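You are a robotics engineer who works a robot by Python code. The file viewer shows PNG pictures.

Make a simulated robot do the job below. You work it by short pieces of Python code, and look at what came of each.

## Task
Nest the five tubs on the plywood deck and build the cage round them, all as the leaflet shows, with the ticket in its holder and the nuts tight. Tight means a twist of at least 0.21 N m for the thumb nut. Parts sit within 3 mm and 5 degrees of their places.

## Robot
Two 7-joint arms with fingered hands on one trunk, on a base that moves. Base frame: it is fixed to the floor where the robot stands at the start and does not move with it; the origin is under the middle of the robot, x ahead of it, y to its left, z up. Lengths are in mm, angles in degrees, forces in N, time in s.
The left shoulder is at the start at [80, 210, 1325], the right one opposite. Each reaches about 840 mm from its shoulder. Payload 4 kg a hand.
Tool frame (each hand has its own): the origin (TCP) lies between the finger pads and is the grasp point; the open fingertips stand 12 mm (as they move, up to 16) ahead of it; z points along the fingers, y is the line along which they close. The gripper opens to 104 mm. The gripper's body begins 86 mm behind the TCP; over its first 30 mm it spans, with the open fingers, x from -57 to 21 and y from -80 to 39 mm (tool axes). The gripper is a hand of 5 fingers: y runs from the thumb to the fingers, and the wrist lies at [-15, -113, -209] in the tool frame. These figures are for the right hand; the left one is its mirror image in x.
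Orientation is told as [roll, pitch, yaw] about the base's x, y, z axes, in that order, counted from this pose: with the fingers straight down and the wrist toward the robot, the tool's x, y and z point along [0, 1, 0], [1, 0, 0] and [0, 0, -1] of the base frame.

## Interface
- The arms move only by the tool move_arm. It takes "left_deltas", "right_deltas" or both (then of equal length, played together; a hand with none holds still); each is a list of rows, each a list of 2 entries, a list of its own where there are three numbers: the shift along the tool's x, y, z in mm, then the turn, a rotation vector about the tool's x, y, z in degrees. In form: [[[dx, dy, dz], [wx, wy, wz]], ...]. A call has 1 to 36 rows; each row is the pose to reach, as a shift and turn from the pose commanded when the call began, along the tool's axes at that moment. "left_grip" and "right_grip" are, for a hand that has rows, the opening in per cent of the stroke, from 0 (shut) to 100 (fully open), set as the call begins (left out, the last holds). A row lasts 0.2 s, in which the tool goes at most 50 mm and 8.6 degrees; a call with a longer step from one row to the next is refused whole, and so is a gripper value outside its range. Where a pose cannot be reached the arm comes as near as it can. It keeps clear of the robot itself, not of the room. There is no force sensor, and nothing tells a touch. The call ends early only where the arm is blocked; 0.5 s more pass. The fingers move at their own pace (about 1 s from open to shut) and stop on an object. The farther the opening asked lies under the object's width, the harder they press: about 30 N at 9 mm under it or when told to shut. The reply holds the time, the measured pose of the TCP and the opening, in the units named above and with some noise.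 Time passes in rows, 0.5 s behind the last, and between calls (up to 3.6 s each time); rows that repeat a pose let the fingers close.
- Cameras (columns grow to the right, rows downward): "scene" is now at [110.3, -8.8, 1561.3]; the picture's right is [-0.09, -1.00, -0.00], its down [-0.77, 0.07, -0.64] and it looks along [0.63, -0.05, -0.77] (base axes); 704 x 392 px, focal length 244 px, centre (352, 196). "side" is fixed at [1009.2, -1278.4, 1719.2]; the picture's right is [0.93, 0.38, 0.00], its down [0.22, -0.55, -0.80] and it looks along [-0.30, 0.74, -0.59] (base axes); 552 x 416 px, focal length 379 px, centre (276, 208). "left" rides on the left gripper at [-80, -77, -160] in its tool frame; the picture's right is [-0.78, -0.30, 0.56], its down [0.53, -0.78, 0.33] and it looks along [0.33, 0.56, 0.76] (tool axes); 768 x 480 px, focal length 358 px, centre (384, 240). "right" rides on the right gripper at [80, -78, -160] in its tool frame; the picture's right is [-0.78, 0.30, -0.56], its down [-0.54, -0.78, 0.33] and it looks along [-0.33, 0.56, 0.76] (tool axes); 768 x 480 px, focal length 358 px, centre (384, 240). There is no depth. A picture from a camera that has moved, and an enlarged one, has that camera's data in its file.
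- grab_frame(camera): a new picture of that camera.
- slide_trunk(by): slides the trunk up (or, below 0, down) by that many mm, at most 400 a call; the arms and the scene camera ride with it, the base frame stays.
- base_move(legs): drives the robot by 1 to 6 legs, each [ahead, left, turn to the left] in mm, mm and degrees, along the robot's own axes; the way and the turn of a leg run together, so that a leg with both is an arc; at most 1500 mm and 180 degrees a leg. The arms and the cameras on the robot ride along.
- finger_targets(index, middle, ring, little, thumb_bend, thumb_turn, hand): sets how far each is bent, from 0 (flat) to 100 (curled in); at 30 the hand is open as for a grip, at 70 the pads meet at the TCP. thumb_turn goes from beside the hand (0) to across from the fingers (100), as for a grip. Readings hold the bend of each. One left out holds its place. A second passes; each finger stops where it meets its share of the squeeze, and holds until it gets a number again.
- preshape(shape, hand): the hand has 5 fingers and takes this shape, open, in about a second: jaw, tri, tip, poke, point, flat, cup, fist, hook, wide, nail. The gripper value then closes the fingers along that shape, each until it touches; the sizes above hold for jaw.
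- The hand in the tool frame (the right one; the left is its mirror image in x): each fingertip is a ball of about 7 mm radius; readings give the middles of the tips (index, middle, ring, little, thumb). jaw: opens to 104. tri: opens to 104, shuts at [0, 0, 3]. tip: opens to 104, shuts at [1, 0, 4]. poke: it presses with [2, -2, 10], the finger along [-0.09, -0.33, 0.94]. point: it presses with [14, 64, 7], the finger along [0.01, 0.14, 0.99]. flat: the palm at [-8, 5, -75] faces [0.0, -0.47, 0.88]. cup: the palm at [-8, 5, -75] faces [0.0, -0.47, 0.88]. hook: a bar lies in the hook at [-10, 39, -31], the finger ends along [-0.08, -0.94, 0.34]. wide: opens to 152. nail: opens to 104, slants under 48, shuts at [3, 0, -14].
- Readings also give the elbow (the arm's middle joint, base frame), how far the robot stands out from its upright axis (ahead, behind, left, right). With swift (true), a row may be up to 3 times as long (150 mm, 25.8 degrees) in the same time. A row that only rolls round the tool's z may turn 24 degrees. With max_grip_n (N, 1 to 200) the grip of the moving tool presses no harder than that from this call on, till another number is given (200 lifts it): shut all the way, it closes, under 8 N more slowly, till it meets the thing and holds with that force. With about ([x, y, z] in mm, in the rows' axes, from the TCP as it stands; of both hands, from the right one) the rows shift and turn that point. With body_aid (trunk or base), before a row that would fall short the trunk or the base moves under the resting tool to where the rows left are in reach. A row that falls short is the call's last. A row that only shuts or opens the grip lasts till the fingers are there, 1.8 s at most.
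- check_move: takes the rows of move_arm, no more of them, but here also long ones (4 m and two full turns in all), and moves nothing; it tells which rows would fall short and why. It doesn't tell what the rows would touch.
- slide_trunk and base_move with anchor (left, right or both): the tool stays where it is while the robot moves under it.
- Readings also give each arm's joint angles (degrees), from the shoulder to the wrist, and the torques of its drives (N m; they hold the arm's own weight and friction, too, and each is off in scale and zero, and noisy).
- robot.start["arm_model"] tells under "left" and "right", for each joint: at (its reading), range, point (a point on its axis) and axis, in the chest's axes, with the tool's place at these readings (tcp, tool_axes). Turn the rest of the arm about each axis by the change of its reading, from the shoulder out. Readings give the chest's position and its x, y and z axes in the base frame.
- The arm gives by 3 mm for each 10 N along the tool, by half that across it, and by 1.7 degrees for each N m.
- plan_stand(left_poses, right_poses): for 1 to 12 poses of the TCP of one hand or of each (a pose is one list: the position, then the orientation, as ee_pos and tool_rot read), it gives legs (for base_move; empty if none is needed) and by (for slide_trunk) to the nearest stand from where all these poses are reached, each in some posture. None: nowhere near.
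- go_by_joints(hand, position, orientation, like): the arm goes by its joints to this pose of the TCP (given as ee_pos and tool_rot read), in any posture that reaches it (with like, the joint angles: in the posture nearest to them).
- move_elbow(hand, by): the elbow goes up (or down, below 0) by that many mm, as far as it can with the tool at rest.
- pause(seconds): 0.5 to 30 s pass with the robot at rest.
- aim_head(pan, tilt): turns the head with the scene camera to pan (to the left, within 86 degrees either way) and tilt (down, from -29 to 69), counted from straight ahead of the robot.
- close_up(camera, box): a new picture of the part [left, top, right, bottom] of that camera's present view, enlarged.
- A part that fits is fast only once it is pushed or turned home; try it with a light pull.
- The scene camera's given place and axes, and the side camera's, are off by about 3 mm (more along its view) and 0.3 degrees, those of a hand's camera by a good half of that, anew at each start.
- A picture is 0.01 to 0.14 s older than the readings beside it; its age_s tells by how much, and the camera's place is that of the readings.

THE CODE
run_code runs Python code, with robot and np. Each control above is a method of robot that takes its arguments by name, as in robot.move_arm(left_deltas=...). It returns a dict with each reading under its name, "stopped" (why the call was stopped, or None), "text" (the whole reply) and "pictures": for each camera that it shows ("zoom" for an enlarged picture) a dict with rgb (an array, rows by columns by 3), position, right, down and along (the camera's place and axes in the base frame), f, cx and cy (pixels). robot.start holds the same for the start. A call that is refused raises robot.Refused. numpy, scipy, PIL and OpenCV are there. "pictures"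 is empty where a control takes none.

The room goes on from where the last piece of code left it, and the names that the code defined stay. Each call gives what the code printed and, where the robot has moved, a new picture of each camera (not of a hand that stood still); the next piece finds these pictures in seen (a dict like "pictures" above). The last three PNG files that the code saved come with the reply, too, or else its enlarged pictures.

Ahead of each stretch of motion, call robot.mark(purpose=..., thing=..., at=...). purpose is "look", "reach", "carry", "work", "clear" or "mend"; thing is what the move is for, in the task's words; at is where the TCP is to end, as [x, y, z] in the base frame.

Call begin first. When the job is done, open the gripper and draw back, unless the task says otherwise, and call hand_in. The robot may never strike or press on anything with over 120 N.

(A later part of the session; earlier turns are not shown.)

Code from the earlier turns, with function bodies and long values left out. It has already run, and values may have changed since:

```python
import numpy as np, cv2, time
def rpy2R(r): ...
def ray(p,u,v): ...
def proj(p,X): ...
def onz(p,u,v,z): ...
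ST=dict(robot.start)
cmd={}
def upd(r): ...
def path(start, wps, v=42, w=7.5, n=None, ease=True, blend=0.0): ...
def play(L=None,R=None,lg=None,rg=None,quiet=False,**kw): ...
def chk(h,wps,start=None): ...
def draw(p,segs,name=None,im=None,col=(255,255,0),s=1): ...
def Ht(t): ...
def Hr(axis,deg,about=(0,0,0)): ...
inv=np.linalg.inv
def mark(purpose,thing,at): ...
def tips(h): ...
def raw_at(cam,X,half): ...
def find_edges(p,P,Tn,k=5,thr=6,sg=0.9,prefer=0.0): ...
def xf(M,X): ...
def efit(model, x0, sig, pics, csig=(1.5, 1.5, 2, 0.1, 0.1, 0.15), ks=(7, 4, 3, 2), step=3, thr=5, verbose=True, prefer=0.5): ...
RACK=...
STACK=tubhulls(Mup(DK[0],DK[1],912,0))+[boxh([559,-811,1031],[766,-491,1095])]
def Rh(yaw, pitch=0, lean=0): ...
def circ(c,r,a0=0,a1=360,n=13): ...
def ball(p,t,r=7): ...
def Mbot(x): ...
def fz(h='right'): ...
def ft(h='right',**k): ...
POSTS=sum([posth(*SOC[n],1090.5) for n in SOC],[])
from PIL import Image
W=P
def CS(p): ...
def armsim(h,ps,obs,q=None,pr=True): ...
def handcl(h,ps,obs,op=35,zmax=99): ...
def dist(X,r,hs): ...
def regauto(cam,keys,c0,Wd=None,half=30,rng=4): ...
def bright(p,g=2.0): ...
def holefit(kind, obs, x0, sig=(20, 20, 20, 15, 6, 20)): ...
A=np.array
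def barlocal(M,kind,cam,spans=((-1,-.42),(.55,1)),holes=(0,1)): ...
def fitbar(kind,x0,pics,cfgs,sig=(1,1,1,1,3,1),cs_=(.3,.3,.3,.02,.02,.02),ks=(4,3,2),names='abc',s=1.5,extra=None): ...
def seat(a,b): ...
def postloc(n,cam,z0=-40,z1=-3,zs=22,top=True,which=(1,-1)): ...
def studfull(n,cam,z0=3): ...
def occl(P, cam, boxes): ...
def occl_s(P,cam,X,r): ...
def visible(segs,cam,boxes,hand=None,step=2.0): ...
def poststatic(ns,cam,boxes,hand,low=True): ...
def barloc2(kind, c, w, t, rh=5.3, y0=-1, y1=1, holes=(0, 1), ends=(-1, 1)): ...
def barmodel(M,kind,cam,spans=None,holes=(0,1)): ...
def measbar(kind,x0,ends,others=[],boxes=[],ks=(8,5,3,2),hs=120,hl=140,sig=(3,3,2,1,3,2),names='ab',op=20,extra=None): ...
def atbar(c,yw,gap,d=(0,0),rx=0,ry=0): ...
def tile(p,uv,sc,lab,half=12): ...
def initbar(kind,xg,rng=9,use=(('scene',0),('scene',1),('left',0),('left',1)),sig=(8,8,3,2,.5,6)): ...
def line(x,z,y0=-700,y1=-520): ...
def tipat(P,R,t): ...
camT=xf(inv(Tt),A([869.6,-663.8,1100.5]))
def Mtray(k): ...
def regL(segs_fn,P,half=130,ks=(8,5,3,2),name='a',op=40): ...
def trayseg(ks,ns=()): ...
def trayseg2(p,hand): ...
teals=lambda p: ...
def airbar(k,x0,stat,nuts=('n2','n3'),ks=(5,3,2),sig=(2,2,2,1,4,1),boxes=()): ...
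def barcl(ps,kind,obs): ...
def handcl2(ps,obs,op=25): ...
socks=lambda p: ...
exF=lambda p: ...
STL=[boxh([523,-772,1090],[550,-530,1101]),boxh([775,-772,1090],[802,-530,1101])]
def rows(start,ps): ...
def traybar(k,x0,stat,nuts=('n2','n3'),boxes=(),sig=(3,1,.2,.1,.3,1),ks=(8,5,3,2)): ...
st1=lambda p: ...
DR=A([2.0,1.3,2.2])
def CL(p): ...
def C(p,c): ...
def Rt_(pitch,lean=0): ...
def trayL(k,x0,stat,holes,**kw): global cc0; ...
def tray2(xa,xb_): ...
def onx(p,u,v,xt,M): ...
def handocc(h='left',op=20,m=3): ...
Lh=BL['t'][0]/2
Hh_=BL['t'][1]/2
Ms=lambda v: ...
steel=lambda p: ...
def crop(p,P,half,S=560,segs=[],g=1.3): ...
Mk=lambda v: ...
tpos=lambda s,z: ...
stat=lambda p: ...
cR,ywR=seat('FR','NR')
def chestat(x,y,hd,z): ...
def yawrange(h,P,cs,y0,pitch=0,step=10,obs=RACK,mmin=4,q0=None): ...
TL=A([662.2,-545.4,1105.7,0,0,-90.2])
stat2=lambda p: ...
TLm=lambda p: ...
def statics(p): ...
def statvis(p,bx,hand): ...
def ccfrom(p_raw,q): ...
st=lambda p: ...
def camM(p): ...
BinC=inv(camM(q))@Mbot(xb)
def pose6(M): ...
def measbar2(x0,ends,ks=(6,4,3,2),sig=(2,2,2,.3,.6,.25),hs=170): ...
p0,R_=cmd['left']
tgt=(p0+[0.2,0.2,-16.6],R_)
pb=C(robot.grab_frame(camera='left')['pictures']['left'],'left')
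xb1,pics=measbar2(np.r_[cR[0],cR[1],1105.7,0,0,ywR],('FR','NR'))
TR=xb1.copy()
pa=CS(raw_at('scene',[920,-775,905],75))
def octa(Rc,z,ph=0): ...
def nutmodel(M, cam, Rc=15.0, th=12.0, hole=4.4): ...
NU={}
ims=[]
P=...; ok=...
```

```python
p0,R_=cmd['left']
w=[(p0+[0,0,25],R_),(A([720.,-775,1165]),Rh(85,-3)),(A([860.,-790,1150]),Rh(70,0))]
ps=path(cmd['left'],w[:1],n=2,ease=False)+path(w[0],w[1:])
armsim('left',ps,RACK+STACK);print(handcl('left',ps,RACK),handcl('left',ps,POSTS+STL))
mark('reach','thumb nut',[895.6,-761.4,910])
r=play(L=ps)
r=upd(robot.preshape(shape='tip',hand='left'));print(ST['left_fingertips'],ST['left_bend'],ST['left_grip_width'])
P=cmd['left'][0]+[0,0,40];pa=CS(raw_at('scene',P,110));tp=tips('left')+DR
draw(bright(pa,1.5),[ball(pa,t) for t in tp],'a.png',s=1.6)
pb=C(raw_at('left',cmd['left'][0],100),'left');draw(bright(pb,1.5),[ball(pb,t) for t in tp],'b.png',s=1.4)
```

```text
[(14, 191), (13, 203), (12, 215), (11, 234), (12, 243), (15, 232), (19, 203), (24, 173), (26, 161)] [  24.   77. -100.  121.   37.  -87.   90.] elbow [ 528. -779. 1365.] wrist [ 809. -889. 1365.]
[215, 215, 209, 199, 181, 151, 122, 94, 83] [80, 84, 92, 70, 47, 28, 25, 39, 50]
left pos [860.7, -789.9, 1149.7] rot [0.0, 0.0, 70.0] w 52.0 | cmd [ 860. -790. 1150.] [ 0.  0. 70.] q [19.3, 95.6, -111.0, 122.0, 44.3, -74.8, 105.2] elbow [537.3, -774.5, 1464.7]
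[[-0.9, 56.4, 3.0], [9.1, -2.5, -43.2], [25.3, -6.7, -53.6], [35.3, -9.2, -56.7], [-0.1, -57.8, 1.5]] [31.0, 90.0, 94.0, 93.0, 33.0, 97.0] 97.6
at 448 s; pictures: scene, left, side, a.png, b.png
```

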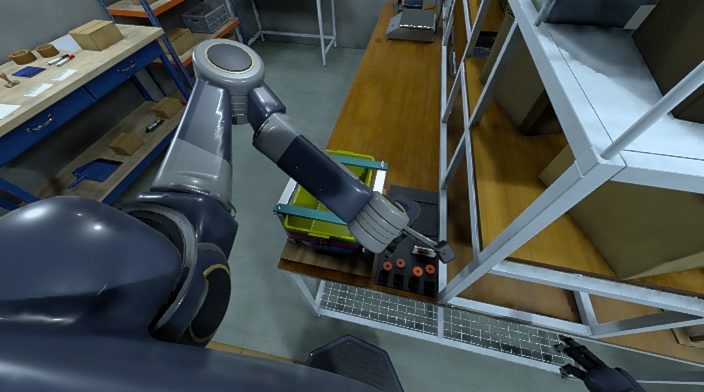

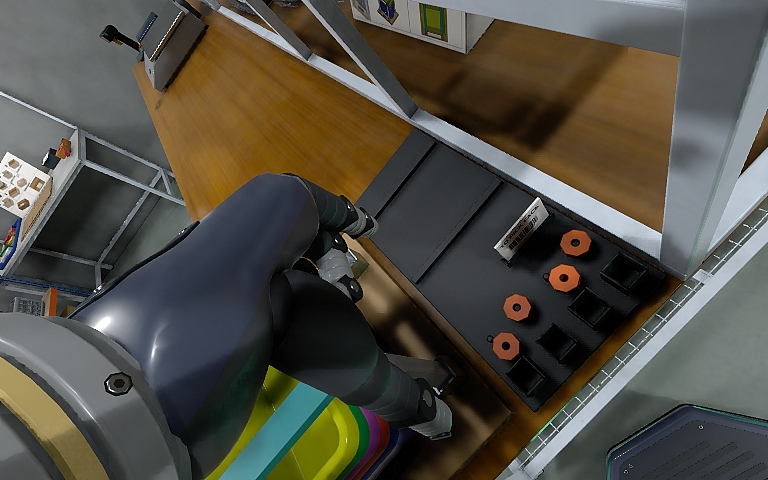

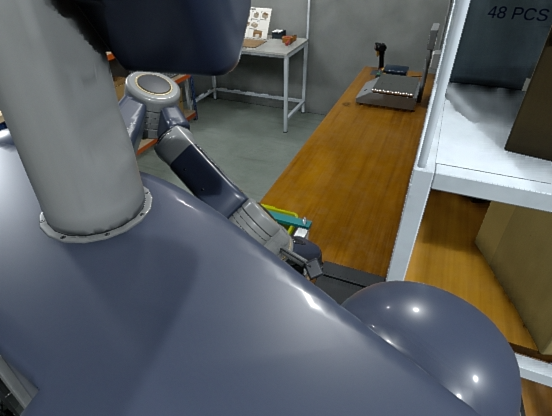

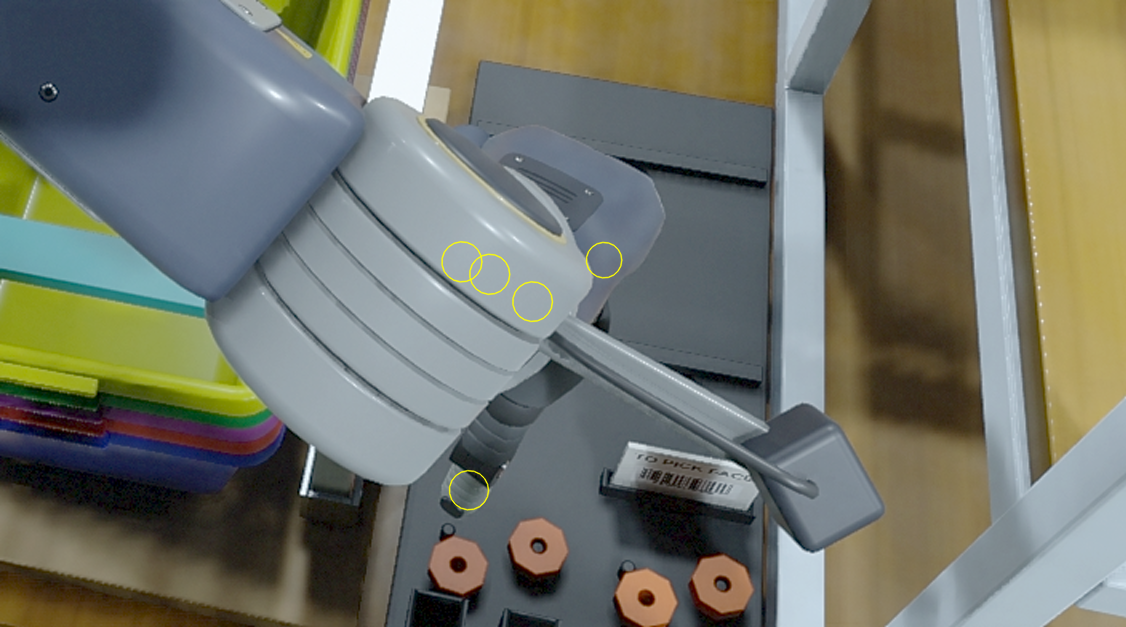

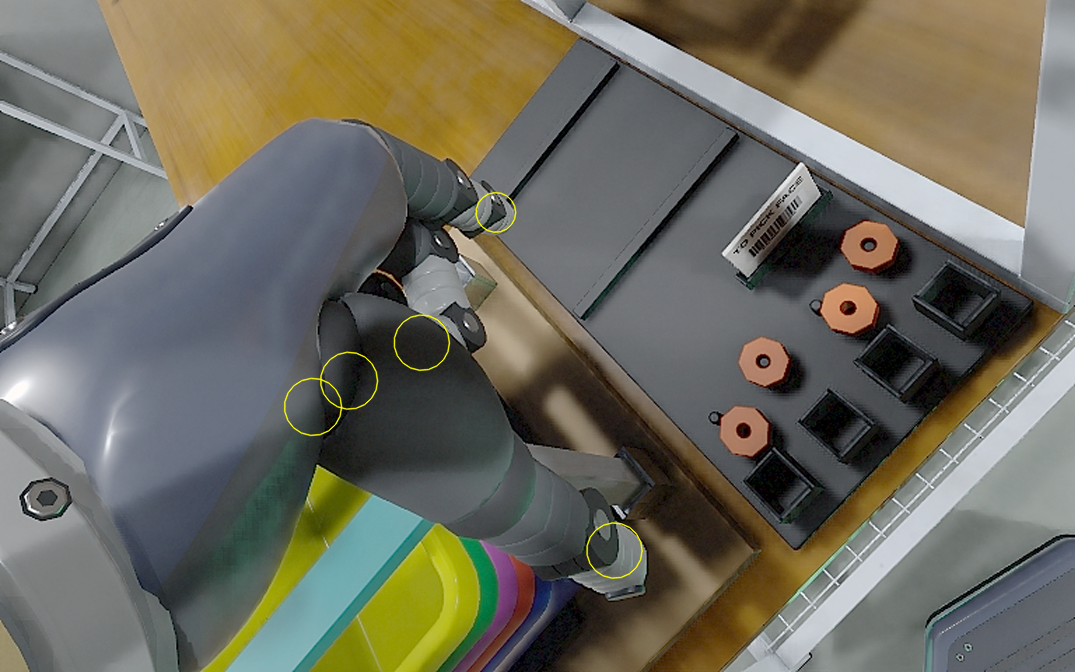

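```python
for n in NU: W[n]=A([NU[n][0],NU[n][1],911.4])
Mn=lambda n:Ht(W[n])@Hr([0,0,1],NU[n][2])
def nuttop(n): M=Mn(n);T_=octa(15,0);return [xf(M,A([a+(b-a)*.15,a+(b-a)*.85])) for a,b in zip(T_[:-1],T_[1:])]+[circ(W[n],4.4,0,360,12)]
pb=C(raw_at('left',[935,-765,910],90),'left');pa=CS(raw_at('scene',[935,-765,910],80))
ex=sum([nuttop(n) for n in NU],[])
x,pp,sd=efit(lambda x,i:ex,[0.],[1.],[pb],csig=(2,2,2,.2,.2,.2),ks=(6,4,2),step=2);pb=pp[0]
print('true tcp - cmd',(pb['position']-rpy2R(ST['left_tool_rot'])@camT-cmd['left'][0]).round(1))
draw(bright(pb,1.6),ex,'b.png',s=1.8);draw(bright(pa,1.6),ex,'a.png',s=2.0)
```

```text
n [143] of [172] med px 0.13 cam [[-0.12, -0.81, -0.81, -0.05, -0.02, -0.23]]
true tcp - cmd [2.2 0.6 3.4]
at 448 s; pictures: b.png, a.png
```

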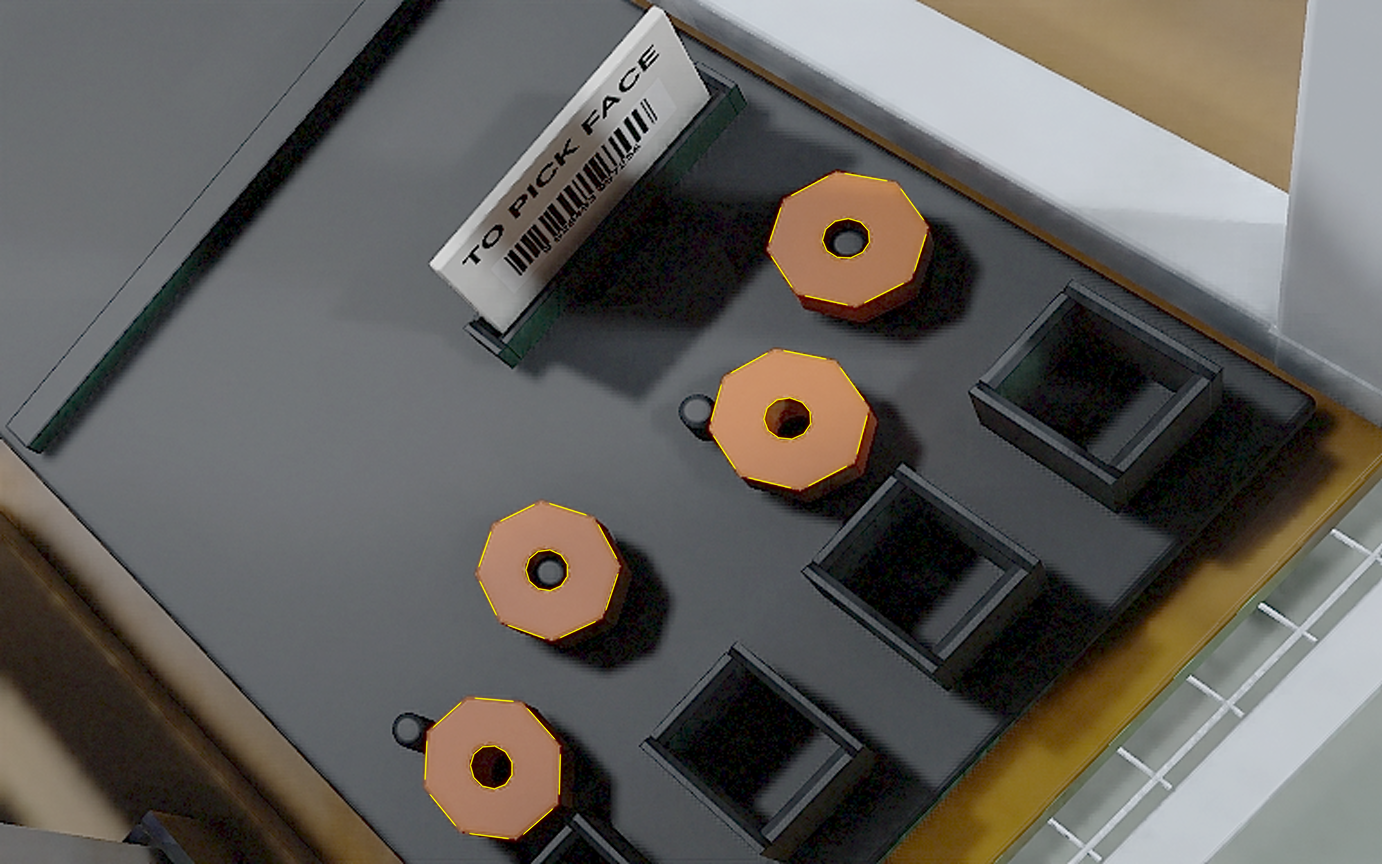

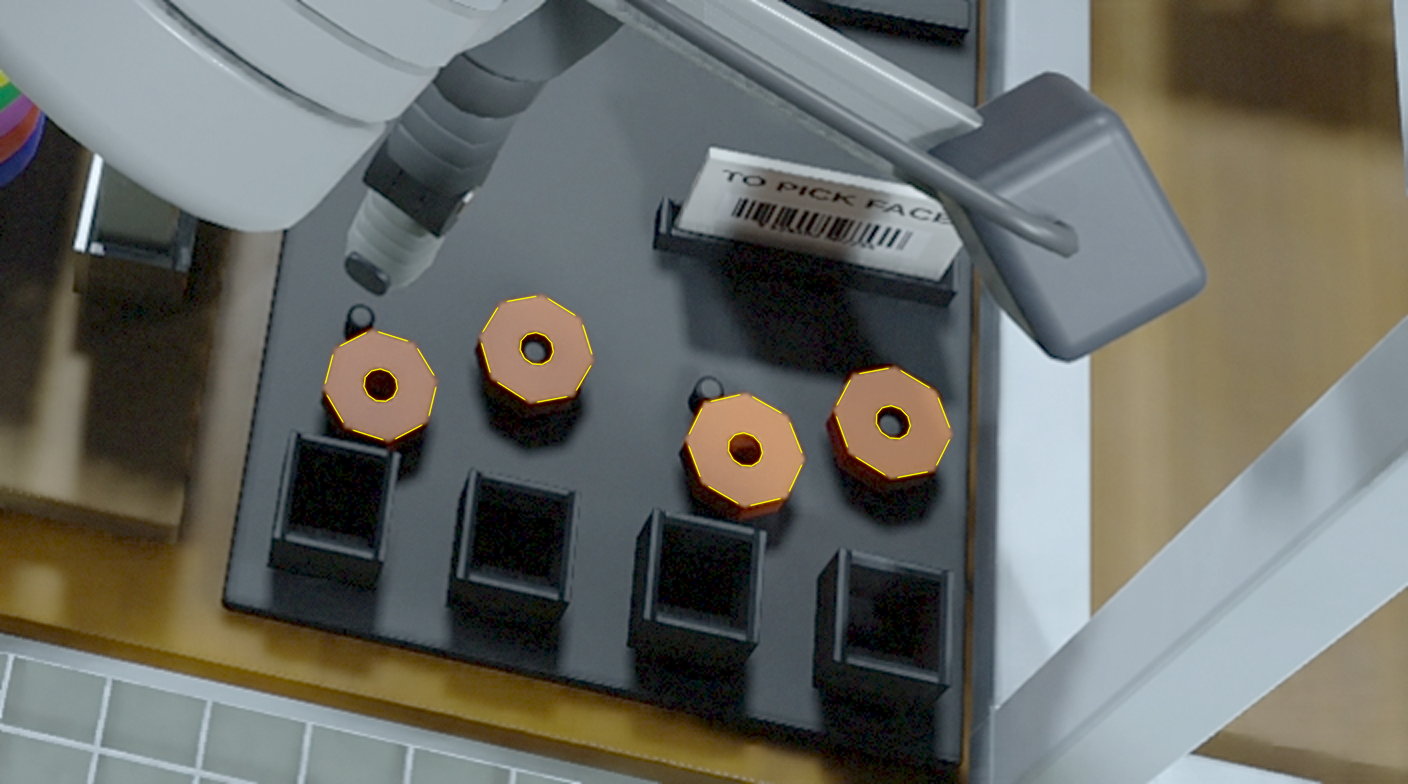

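```python
def tri2(o):
    Am=np.zeros((3,3));b=np.zeros(3);rs=[ray(p,*uv) for p,uv in o]
    for o_,d in rs: d=d/np.linalg.norm(d);Pm=np.eye(3)-np.outer(d,d);Am+=Pm;b+=Pm@o_
    X=np.linalg.solve(Am,b);return X,max(np.linalg.norm(np.cross(X-o_,d/np.linalg.norm(d))) for o_,d in rs)
pr_={'ticket top left front':((709,156),(438,272)),'ticket top left back':((711,148),(430,264)),'sock3 NW':((839,548),(972,391)),'sock3 NE':((953,570),(1071,281)),'sock3 SW':((831,660),(1118,483)),'sock2 NW':((654,509),(804,571)),'sock1 NW':((472,470),(641,745)),'sock1 NE':((579,491),(736,643)),'peg2':((707,388),(695,411)),'peg0':((360,316),(408,729)),'slot SW top':((657,232),(507,362)),'slot SE top':((955,291),(738,85)),'tray SE':((962,762),(1313,400)),'beam/upright corner':((997,707),(1278,330))}
for k,(a,b) in pr_.items():
    X,e=tri2([(pa,A(a)/2.),(pb,A(b)/1.8)]);print(k,X.round(1),round(e,2))
for z in(910,914,918): print(z,onz(pa,1000/2,450/2,z).round(1),onz(pb,900/1.8,115/1.8,z).round(1))
print([onz(pb,u/1.8,v/1.8,950).round(1) for u,v in((662,10),(652,7))])
```

```text
ticket top left front [ 929.8 -715.8  949.6] 0.11
ticket top left back [ 930.1 -713.5  949.8] 0.01
sock3 NW [ 973.7 -800.9  921.3] 0.36
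sock3 NE [1000.3 -801.6  925.1] 0.0
sock3 SW [ 973.6 -828.8  921.2] 0.92
sock2 NW [ 927.9 -800.3  919.6] 0.14
sock1 NW [ 881.7 -800.3  920.3] 0.06
sock1 NE [ 908.8 -800.4  921.3] 0.2
peg2 [ 941.7 -759.1  902.4] 0.13
peg0 [ 849.1 -760.   905.3] 0.0
slot SW top [ 925.  -720.8  905.8] 1.19
slot SE top [1005.1 -718.6  903.4] 0.48
tray SE [1010.2 -839.   898. ] 0.12
beam/upright corner [1012.8 -830.5  919. ] 0.17
910 [1015.3 -762.5  910. ] [1015.4 -752.3  910. ]
914 [1014.2 -764.1  914. ] [1014.4 -753.7  914. ]
918 [1013.1 -765.7  918. ] [1013.4 -755.1  918. ]
[array([1000. , -715.6,  950. ]), array([ 999.5, -713.5,  950. ])]
at 448 s; pictures: none, as the robot has not moved
```

```python
DW=A([2.2,0.6,3.4])
tn=A([-0.5,0,3.5])
Rn=Rh(67.5,-2)
hov=tipat([*W['n1'][:2],924],Rn,tn)
ps=path(cmd['left'],[(hov[0]+[-3,-2,60],Rn),hov],v=40)
armsim('left',ps,RACK+STACK+POSTS+STL);print(handcl('left',ps,RACK),handcl('left',ps,POSTS+STL+STACK))
mark('reach','thumb nut',hov[0]-[0,0,15])
r=play(L=ps,lg=35);print(fz('left'),ST['left_fingertips'],ST['left_bend'])
def lookn(ns,P,half=60,extra=[],fit=True,ks=(6,4,2)):
    pb=C(raw_at('left',P,half),'left');hand=handocc(op=30,m=1)
    Rt=rpy2R(ST['left_tool_rot'])
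    ex=sum([nuttop(n) for n in ns],[])
    tpw=tips('left')+DR;occ=(np.vstack([hand[0][:0],tpw[[0,4]],tpw[4]+Rt@[0,-4,-20],tpw[4]+Rt@[0,-6,-45],tpw[4]+Rt@[0,-4,-70],tpw[0]+Rt@[0,9,-12],tpw[0]+Rt@[0,17,-30]]),A([10,10,12,20,22,11,12.]))
    ex=visible(ex,pb,[],occ)
    x,pp,sd=efit(lambda x,i:ex,[0.],[1.],[pb],csig=(2,2,2,.15,.15,.15),ks=ks,step=2);pb=pp[0]
    P_=pb['position']-Rt@camT;print('true tcp - cmd',(P_-cmd['left'][0]).round(1));tp=np.array(ST['left_fingertips'])@Rt.T+P_;print('index',tp[0].round(1),'thumb',tp[4].round(1),'mid',((tp[0]+tp[4])/2).round(1))
    draw(bright(pb,1.6),ex+[ball(pb,t) for t in tp[[0,4]]]+extra,'b.png',s=1.6)
    pa=CS(raw_at('scene',P,half));draw(bright(pa,1.6),sum([nuttop(n) for n in ns],[])+[ball(pa,t) for t in tp[[0,4]]]+extra,'a.png',s=1.5);return tp
tp=lookn(['n0','n1','n2','n3'],A([915,-765,912.]),75)
```

```text
[(28, 158), (33, 152), (33, 135), (32, 106), (33, 78), (34, 51), (37, 42)] [  28.   39. -110.   85.   -3.  -60.   80.] elbow [ 541. -880. 1202.] wrist [ 835. -867. 1133.]
[80, 74, 68, 61, 56, 54, 53] [40, 34, 38, 36, 33, 36, 38]
left pos [892.6, -763.7, 924.5] rot [-0.1, -2.0, 67.8] w 36.5 | cmd [ 892.8 -761.9  924.1] [-0.  -2.  67.5] q [10.7, 63.1, -129.9, 86.4, 10.7, -58.5, 112.1] elbow [588.2, -790.2, 1302.6]
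 tq [-0.15, 11.1, 3.11, 2.74, -0.62, -0.42, -0.02] defl [-0.2, -1.8, 0.4] [[0.4, 24.8, 3.3], [9.2, -3.8, -46.9], [25.0, -6.8, -54.4], [35.4, -7.6, -62.3], [-0.3, -27.2, 2.6]] [56.0, 93.0, 95.0, 96.0, 56.0, 100.0]
n [109] of [129] med px 0.20 cam [[0.63, -2.04, 1.68, -0.03, 0.02, -0.01]]
true tcp - cmd [2.4 0.8 2.5]
index [ 904.3 -738.   924.2] thumb [ 885.3 -786.4  923. ] mid [ 894.8 -762.2  923.6]
at 450 s; pictures: scene, left, side, b.png, a.png
```

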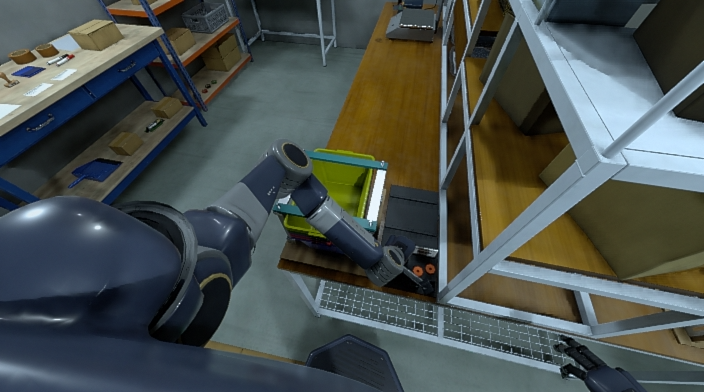

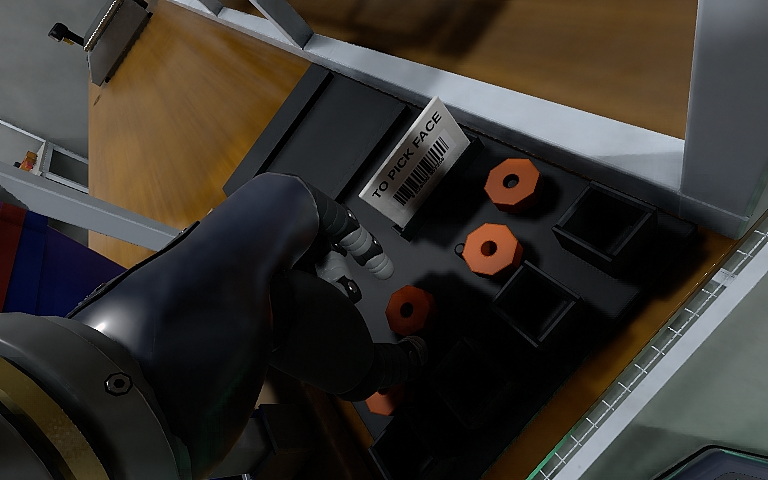

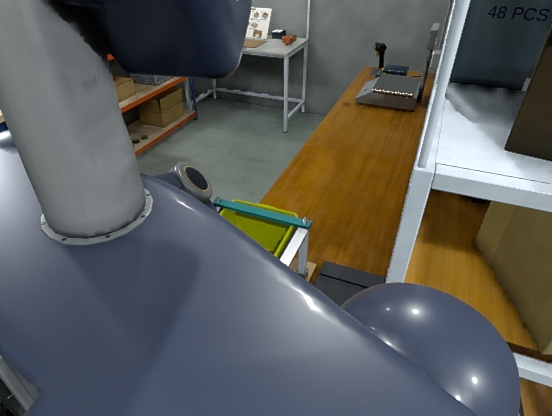

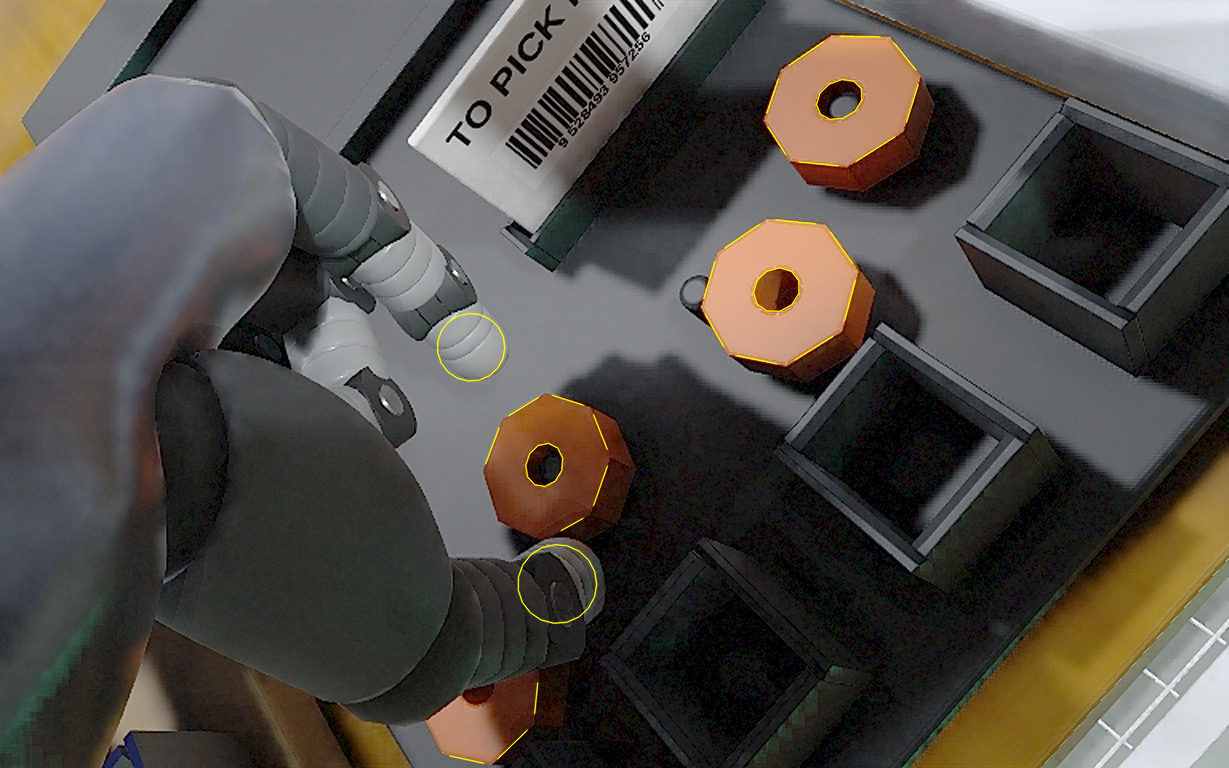

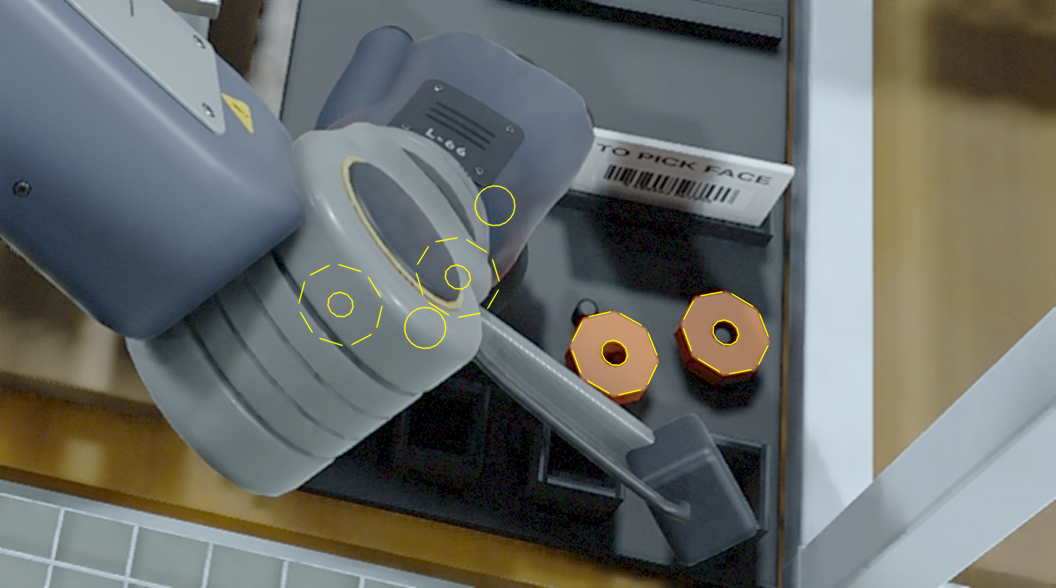

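```python
tmid=(A(ST['left_fingertips'][0])+A(ST['left_fingertips'][4]))/2
DW=A([2.4,0.8,2.6])
Rn=Rh(67.5,-1);g=tipat([W['n1'][0],W['n1'][1]+0.3,908.4],Rn,tmid)
r=play(L=path(cmd['left'],[g],n=4));print(fz('left'))
r=play(L=[g],lg=0,max_grip_n=10);print(fz('left'),ST['left_fingertips'],ST['left_bend'])
tp=lookn(['n0','n2','n3'],A([905,-765,912.]),60,extra=nuttop('n1'))
```

```text
left pos [893.5, -760.4, 909.7] rot [0.0, -1.1, 67.7] w 36.5 | cmd [ 893.6 -760.9  908.8] [ 0.  -1.  67.5] q [9.9, 61.3, -129.7, 83.0, 10.6, -56.6, 111.6] elbow [592.0, -795.7, 1294.2]
 tq [-0.5, 10.16, 2.58, 2.49, -0.67, -0.22, 0.01] defl [-0.1, 0.5, 0.9]
left pos [895.4, -762.3, 908.6] rot [-0.1, -1.4, 67.8] w 22.7 | cmd [ 893.6 -760.9  908.8] [ 0.  -1.  67.5] q [9.9, 61.2, -129.7, 82.8, 10.6, -56.4, 111.5] elbow [592.0, -795.7, 1294.2]
 tq [-0.25, 10.83, 2.95, 2.45, -0.59, -0.3, -0.07] defl [1.8, -1.4, -0.2] [[-0.2, 15.9, 4.4], [8.9, -3.2, -52.2], [24.6, -7.5, -60.0], [36.1, -8.8, -66.3], [0.4, -20.3, 3.6]] [63.0, 96.0, 98.0, 99.0, 59.0, 100.0]
n [47] of [58] med px 0.27 cam [[0.45, -1.77, 0.49, -0.01, -0.01, -0.13]]
true tcp - cmd [3.7 1.8 2.2]
index [ 903.6 -744.4  907. ] thumb [ 889.4 -777.7  906.9] mid [ 896.5 -761.   906.9]
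at 452 s; pictures: scene, left, side, b.png, a.png
```

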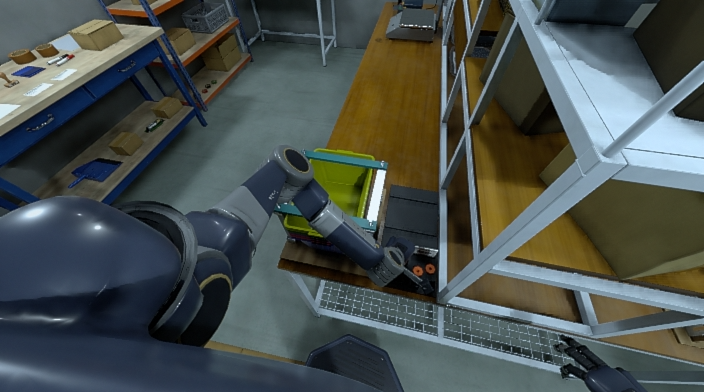

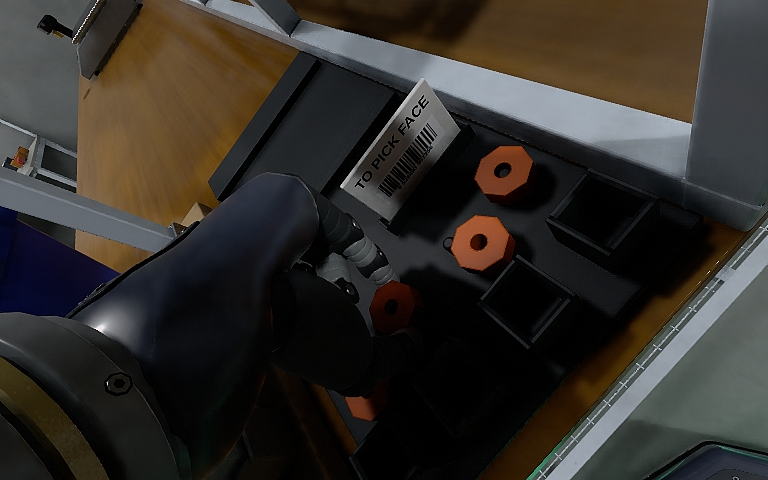

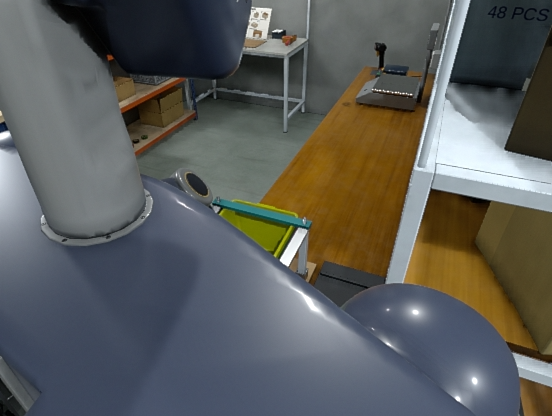

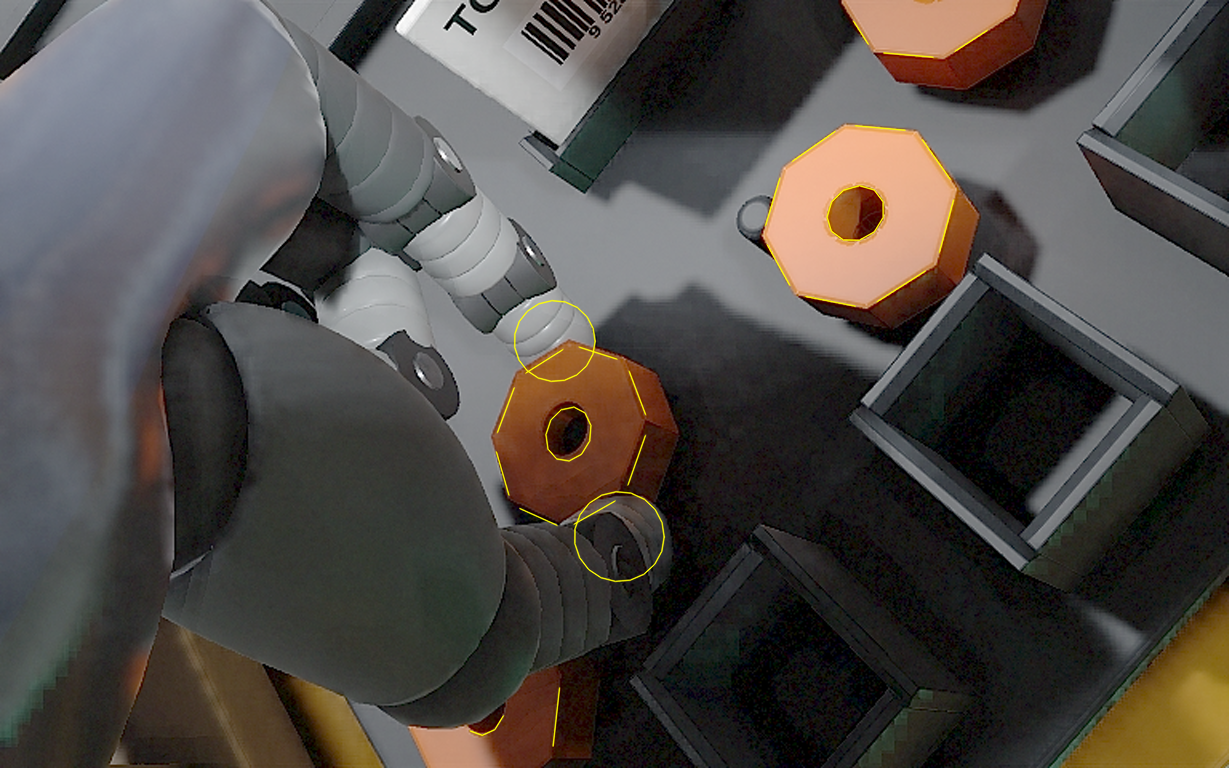

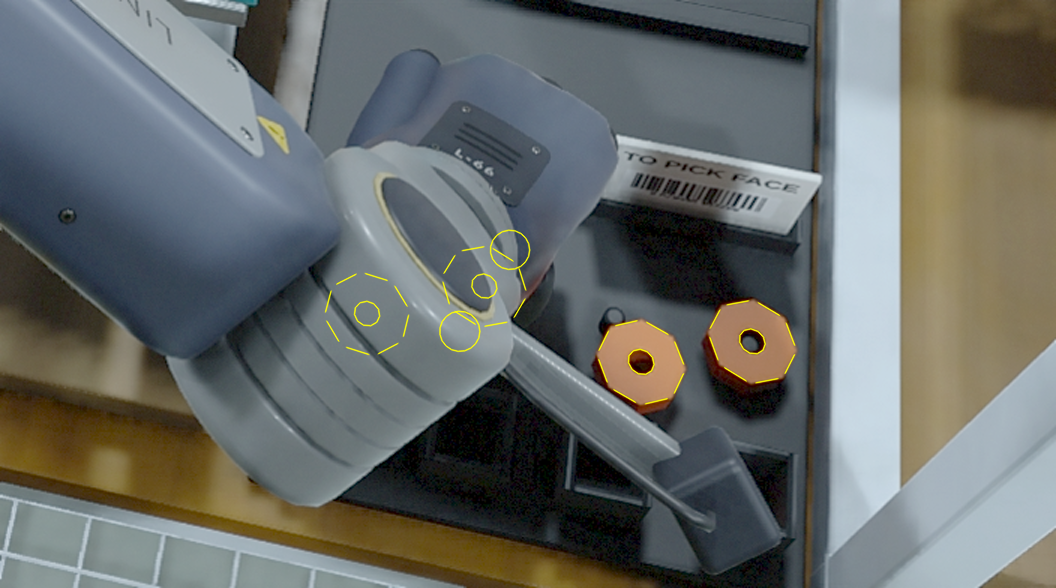

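```python
tmid=(A(ST['left_fingertips'][0])+A(ST['left_fingertips'][4]))/2
p0,R_=cmd['left']
Y0=150
hov=tipat([*W['FR'][:2],1126.9+7.6+10],Rh(Y0,-1),tmid)
w=[(p0+[0,0,16],R_),(p0+[-8,-3,120],Rh(72,-1)),(A([868.,-765,1140]),Rh(88,-1)),(hov[0]+[12,-2,14],Rh(140,-1)),hov]
ps=path(cmd['left'],w[:1],n=2,ease=False)+path(w[0],w[1:],v=42,w=8)
q=armsim('left',ps,RACK+STACK+POSTS+STL);print(handcl('left',ps,RACK),handcl('left',ps,POSTS+STL+STACK,zmax=-20))
sc=[tipat([*W['FR'][:2],1130],Rh(y,-1),tmid) for y in range(Y0,-170,-12)]
armsim('left',sc,RACK,q=q)
r=chk('left',ps[3::3]+sc)
```

```text
[(25, 38), (30, 41), (34, 57), (40, 81), (35, 81), (24, 78), (14, 79), (5, 85), (2, 106), (5, 106), (5, 100), (6, 95), (7, 91), (8, 90), (10, 88), (11, 88)] [   9.   96. -111.  100.   79. -104.  161.] elbow [ 606. -761. 1466.] wrist [ 879. -827. 1356.]
[50, 50, 50, 50, 49, 45, 42, 40, 41, 45, 53, 65, 81, 89, 87, 87] [36, 36, 34, 35, 40, 35, 43, 50, 46, 46, 48, 50, 53, 58, 52, 50]
[(11, 88), (14, 104), (16, 124), (19, 147), (24, 171), (25, 195), (23, 219), (23, 240), (24, 259), (26, 275), (30, 288), (34, 297), (39, 303), (45, 305), (49, 305), (40, 293), (32, 278), (26, 259), (20, 239), (16, 217), (12, 196), (10, 176), (8, 157), (7, 142), (6, 130), (6, 117), (1, 97)] [   7.   91. -110.   80.  101. -108. -171.] elbow [ 617. -758. 1442.] wrist [ 901. -735. 1341.]
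every row is in reach
left fingertips at the last pose, as now bent (base frame): [[768.0, -764.0, 1128.0], [789.0, -766.0, 1184.0], [798.0, -780.0, 1192.0], [803.0, -790.0, 1198.0], [803.0, -752.0, 1128.0]]
at 452 s; pictures: scene, side
```

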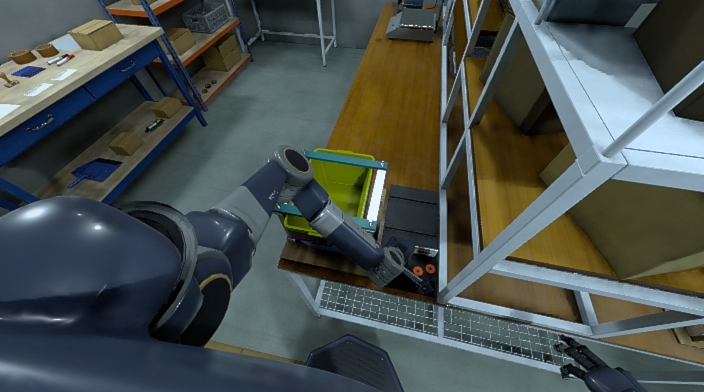

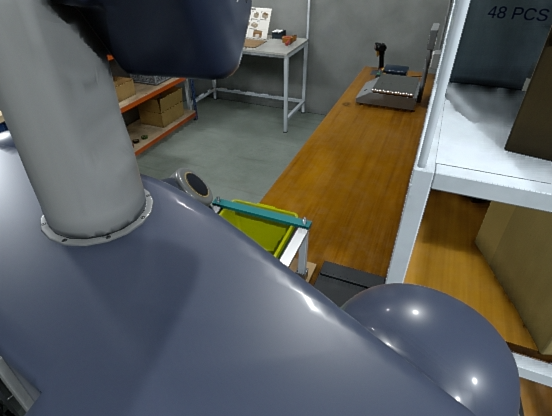

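```python
Y0=145
hov=tipat([*W['FR'][:2],1126.9+7.6+9],Rh(Y0,-1),tmid)
w=[(p0+[0,0,16],R_),(p0+[-10,-3,120],Rh(70,-1)),(A([858.,-760,1142]),Rh(80,-1)),(hov[0]+[10,-1,12],Rh(132,-1)),hov]
ps=path(cmd['left'],w[:1],n=2,ease=False)+path(w[0],w[1:],v=42,w=8)
print(handcl('left',ps,POSTS+STL+STACK,zmax=-20))
mark('carry','thumb nut',hov[0]-[0,0,10])
r=play(L=ps);print(fz('left'),ST['left_fingertips'],ST['left_bend'])
P=W['FR']+[0,0,12]
pa=CS(raw_at('scene',P,50));pb=C(raw_at('left',P,55),'left')
Mg=Ht([*W['FR'][:2],1126.9+21])@Hr([0,0,1],Y0+22.5)
draw(bright(pa,1.4),nutmodel(Mg,pa)+studfull('FR',pa,21),'a.png',s=1.5);draw(bright(pb,1.4),nutmodel(Mg,pb)+studfull('FR',pb,21)+barmodel(Mbot(TR),'t',pb),'b.png',s=1.6)
```

```text
[36, 36, 33, 33, 39, 34, 42, 55, 50, 48, 49, 50, 51, 54, 55, 50, 49]
left pos [783.0, -756.7, 1144.2] rot [0.2, -1.2, 145.2] w 22.4 | cmd [ 783.2 -756.  1144.9] [  0.  -1. 145.] q [9.8, 96.4, -111.2, 103.5, 76.9, -103.1, 158.6] elbow [588.5, -770.5, 1469.5]
 tq [-0.79, 11.71, 2.86, 0.72, -0.33, -1.11, -0.09] defl [-0.2, -0.7, -0.7] [[-0.2, 15.9, 4.4], [8.7, -2.0, -59.1], [24.6, -4.6, -65.0], [37.0, -6.3, -70.8], [0.4, -20.3, 3.6]] [63.0, 100.0, 100.0, 100.0, 60.0, 100.0]
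at 456 s; pictures: scene, left, side, a.png, b.png
```

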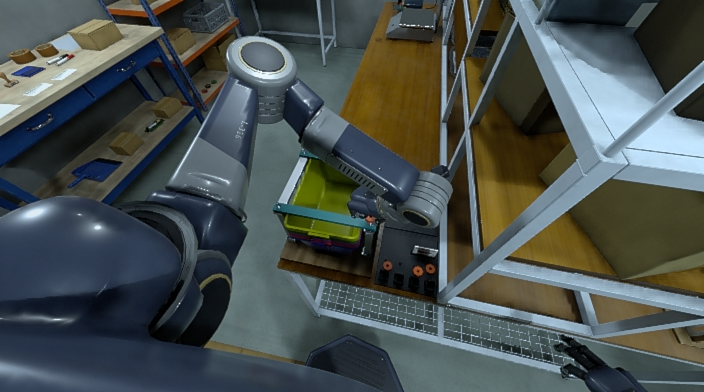

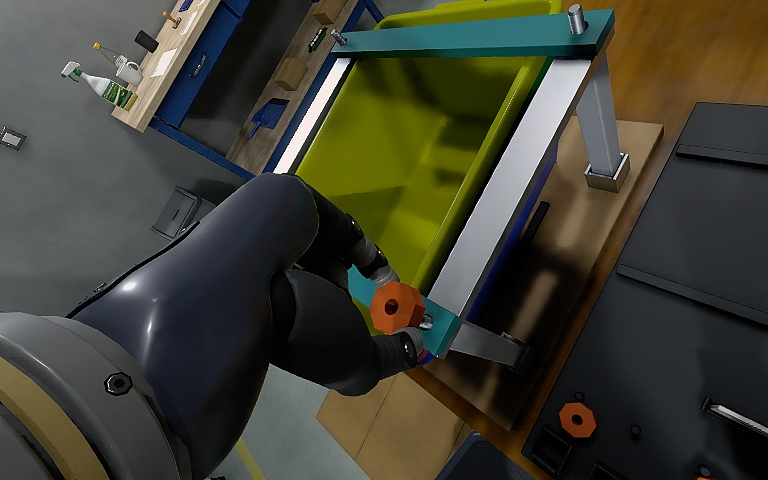

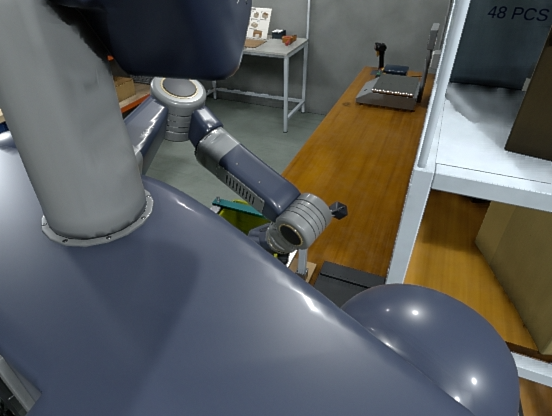

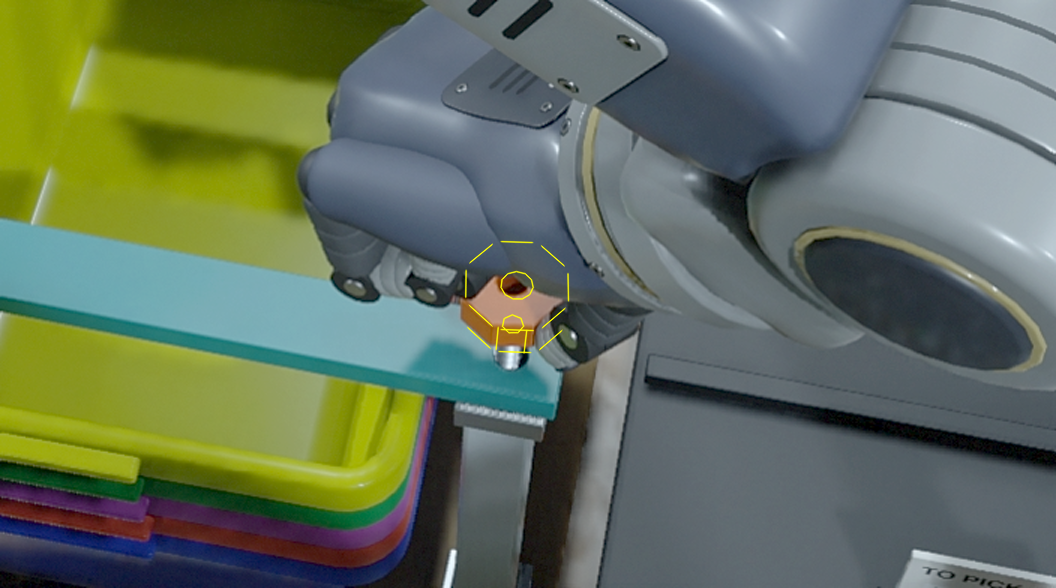

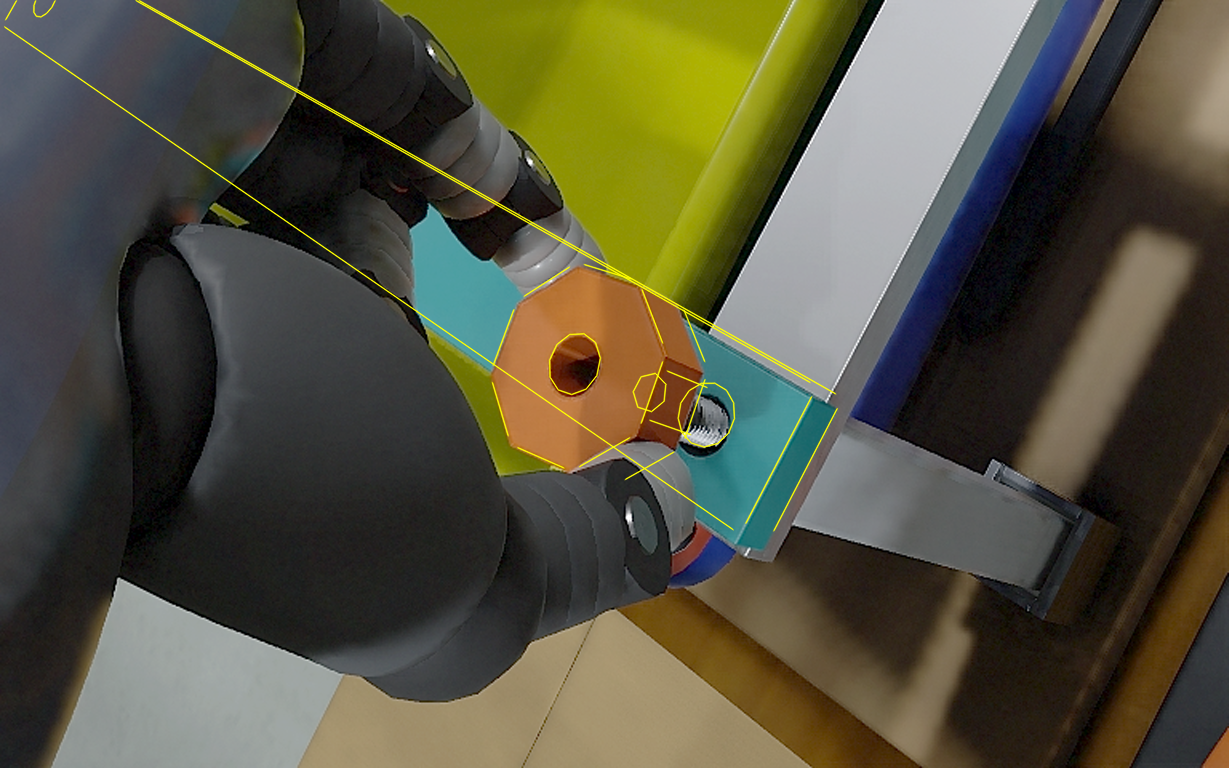

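```python
from matplotlib.path import Path as _P
```

```text
Traceback (most recent call last):
  File "code297", line 1, in <module>
    from matplotlib.path import Path as _P
ModuleNotFoundError: No module named 'matplotlib'
at 456 s; pictures: none, as the robot has not moved
```

```python
HP=A([(-50,312),(75,306),(160,258),(245,170),(302,168),(328,192),(368,225),(388,260),(400,282),(384,284),(371,298),(368,312),(374,328),(392,333),(403,325),(418,324),(429,340),(428,352),(418,378),(383,384),(377,399),(330,392),(275,372),(243,424),(208,530),(-50,530)],np.float32)
def maskL(segs,p,poly=None,step=2.):
    poly=HP if poly is None else poly
    q=dict(p);q.update(f=358.,cx=384.,cy=240.);out=[]
    for S in segs:
        S=A(S,float);P=np.vstack([np.linspace(a,b,max(2,int(np.linalg.norm(b-a)/step)+1))[:-1] for a,b in zip(S[:-1],S[1:])]+[S[-1:]])
        ok=A([cv2.pointPolygonTest(poly,(float(u),float(v)),False)<0 for u,v in proj(q,P)])&((P-p['position'])@p['along']>30)
        i=0
        while i<len(P):
            if ok[i]:
                j=i
                while j+1<len(P) and ok[j+1]: j+=1
                if j>i: out.append(P[[i,j]] if len(S)==2 else P[i:j+1])
                i=j+1
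            else: i+=1
    return out
NUTS={}   # nuts already on their studs
def cagemodel(p,bx):
    TB=[(Mbot(TL),(13,Lh,5)),(Mbot(TR),(13,Lh,5))];nb=[(Ht([*W[k][:2],z-6]),(14.5,14.5,6)) for k,z in NUTS.items()];nh=(np.zeros((1,3)),A([0.]))
    sb=[(Ht([*W[k][:2],1119]),(3.6,3.6,8)) for k in('FL','FR','NL','NR')]
    return visible(sum([studfull(k,p,22) for k in('FL','NL','FR','NR')],[]),p,bx+nb,nh)+visible(barmodel(Mbot(TL),'t',p)+barmodel(Mbot(TR),'t',p),p,bx+nb+sb,nh)+visible(steel(p),p,bx+TB+nb+sb,nh)
def measnut(k,x0,half=75,sig=(2,2,2,4,4,6),ks=(7,4,3,2),scene=True,th=12.,poly=None,names='ab'):
    P=(W[k]+x0[:3])/2;pics=[C(raw_at('left',P,half),'left')]+([CS(raw_at('scene',P,70))] if scene else [])
    hand=handocc(op=25,m=1);nh=(np.zeros((1,3)),A([0.]))
    for it in range(2):
        M=Mbot(x0);nb=(M@Ht([0,0,-6]),(14.2,14.2,6.3));nb2=(M@Hr([0,0,1],45)@Ht([0,0,-6]),(14.2,14.2,6.3));nb=(M@Hr([0,0,1],22.5)@Ht([0,0,-6]),(14,14,6.3))
        loc=[[xf(inv(M),S) for S in maskL(nutmodel(M,pics[0],th=th),pics[0],poly,1.)]];ex=[maskL(cagemodel(pics[0],[nb]),pics[0],poly)]
        if scene: loc.append([xf(inv(M),S) for S in visible(nutmodel(M,pics[1],th=th),pics[1],[],hand)]);ex.append(visible(cagemodel(pics[1],[nb]),pics[1],[],hand))
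        mod=lambda x,i:[xf(Mbot(x),S) for S in loc[i]]+ex[i]
        x0,pics,sd=efit(mod,x0,sig,pics,csig=[(2,2,2,.2,.2,.2),(1,1,1,.04,.04,.08)][:len(pics)],ks=ks if it==0 else (3,2),step=1.5 )
    for i,p in enumerate(pics):
        q,im=crop(p,P,42,S=720,segs=mod(x0,i),g=1.5);Image.fromarray(im).save(names[i]+'.png')
    M=Mbot(x0);Rt=rpy2R(ST['left_tool_rot']);P_=pics[0]['position']-Rt@camT
    print('bottom - stud top',(xf(M,A([0,0,-th]))-W[k]).round(2).tolist(),'axis',(np.degrees(M[:2,2])).round(1).tolist(),'yaw %.1f'%x0[5],'sd',sd.round(2).tolist())
    print('true tcp - cmd',(P_-cmd['left'][0]).round(1),'tips in nut',xf(inv(M),A(ST['left_fingertips'])[[0,4]]@Rt.T+P_).round(1).tolist())
    return x0,pics
xn,pics=measnut('FR',np.r_[W['FR'][0],W['FR'][1],1147.9,0,0,Y0+22.5])
```

```text
n [287, 275] of [347, 396] med px 0.13 cam [[0.04, -1.67, -0.13, -0.02, 0.06, -0.14], [0.4, -0.33, -0.13, 0.0, 0.0, -0.07]]
n [277, 295] of [349, 396] med px 0.14 cam [[-0.2, -0.39, -0.11, -0.07, 0.05, 0.0], [0.01, -0.05, -0.23, -0.0, -0.0, -0.02]]
bottom - stud top [0.0, 1.28, 9.28] axis [-0.9, 0.4] yaw 165.5 sd [0.23, 0.18, 0.32, 1.31, 1.27, 2.3]
true tcp - cmd [1.8 1.8 1.8] tips in nut [[17.3, -6.1, -5.2], [-16.4, 7.0, -5.8]]
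at 456 s; pictures: a.png, b.png
```

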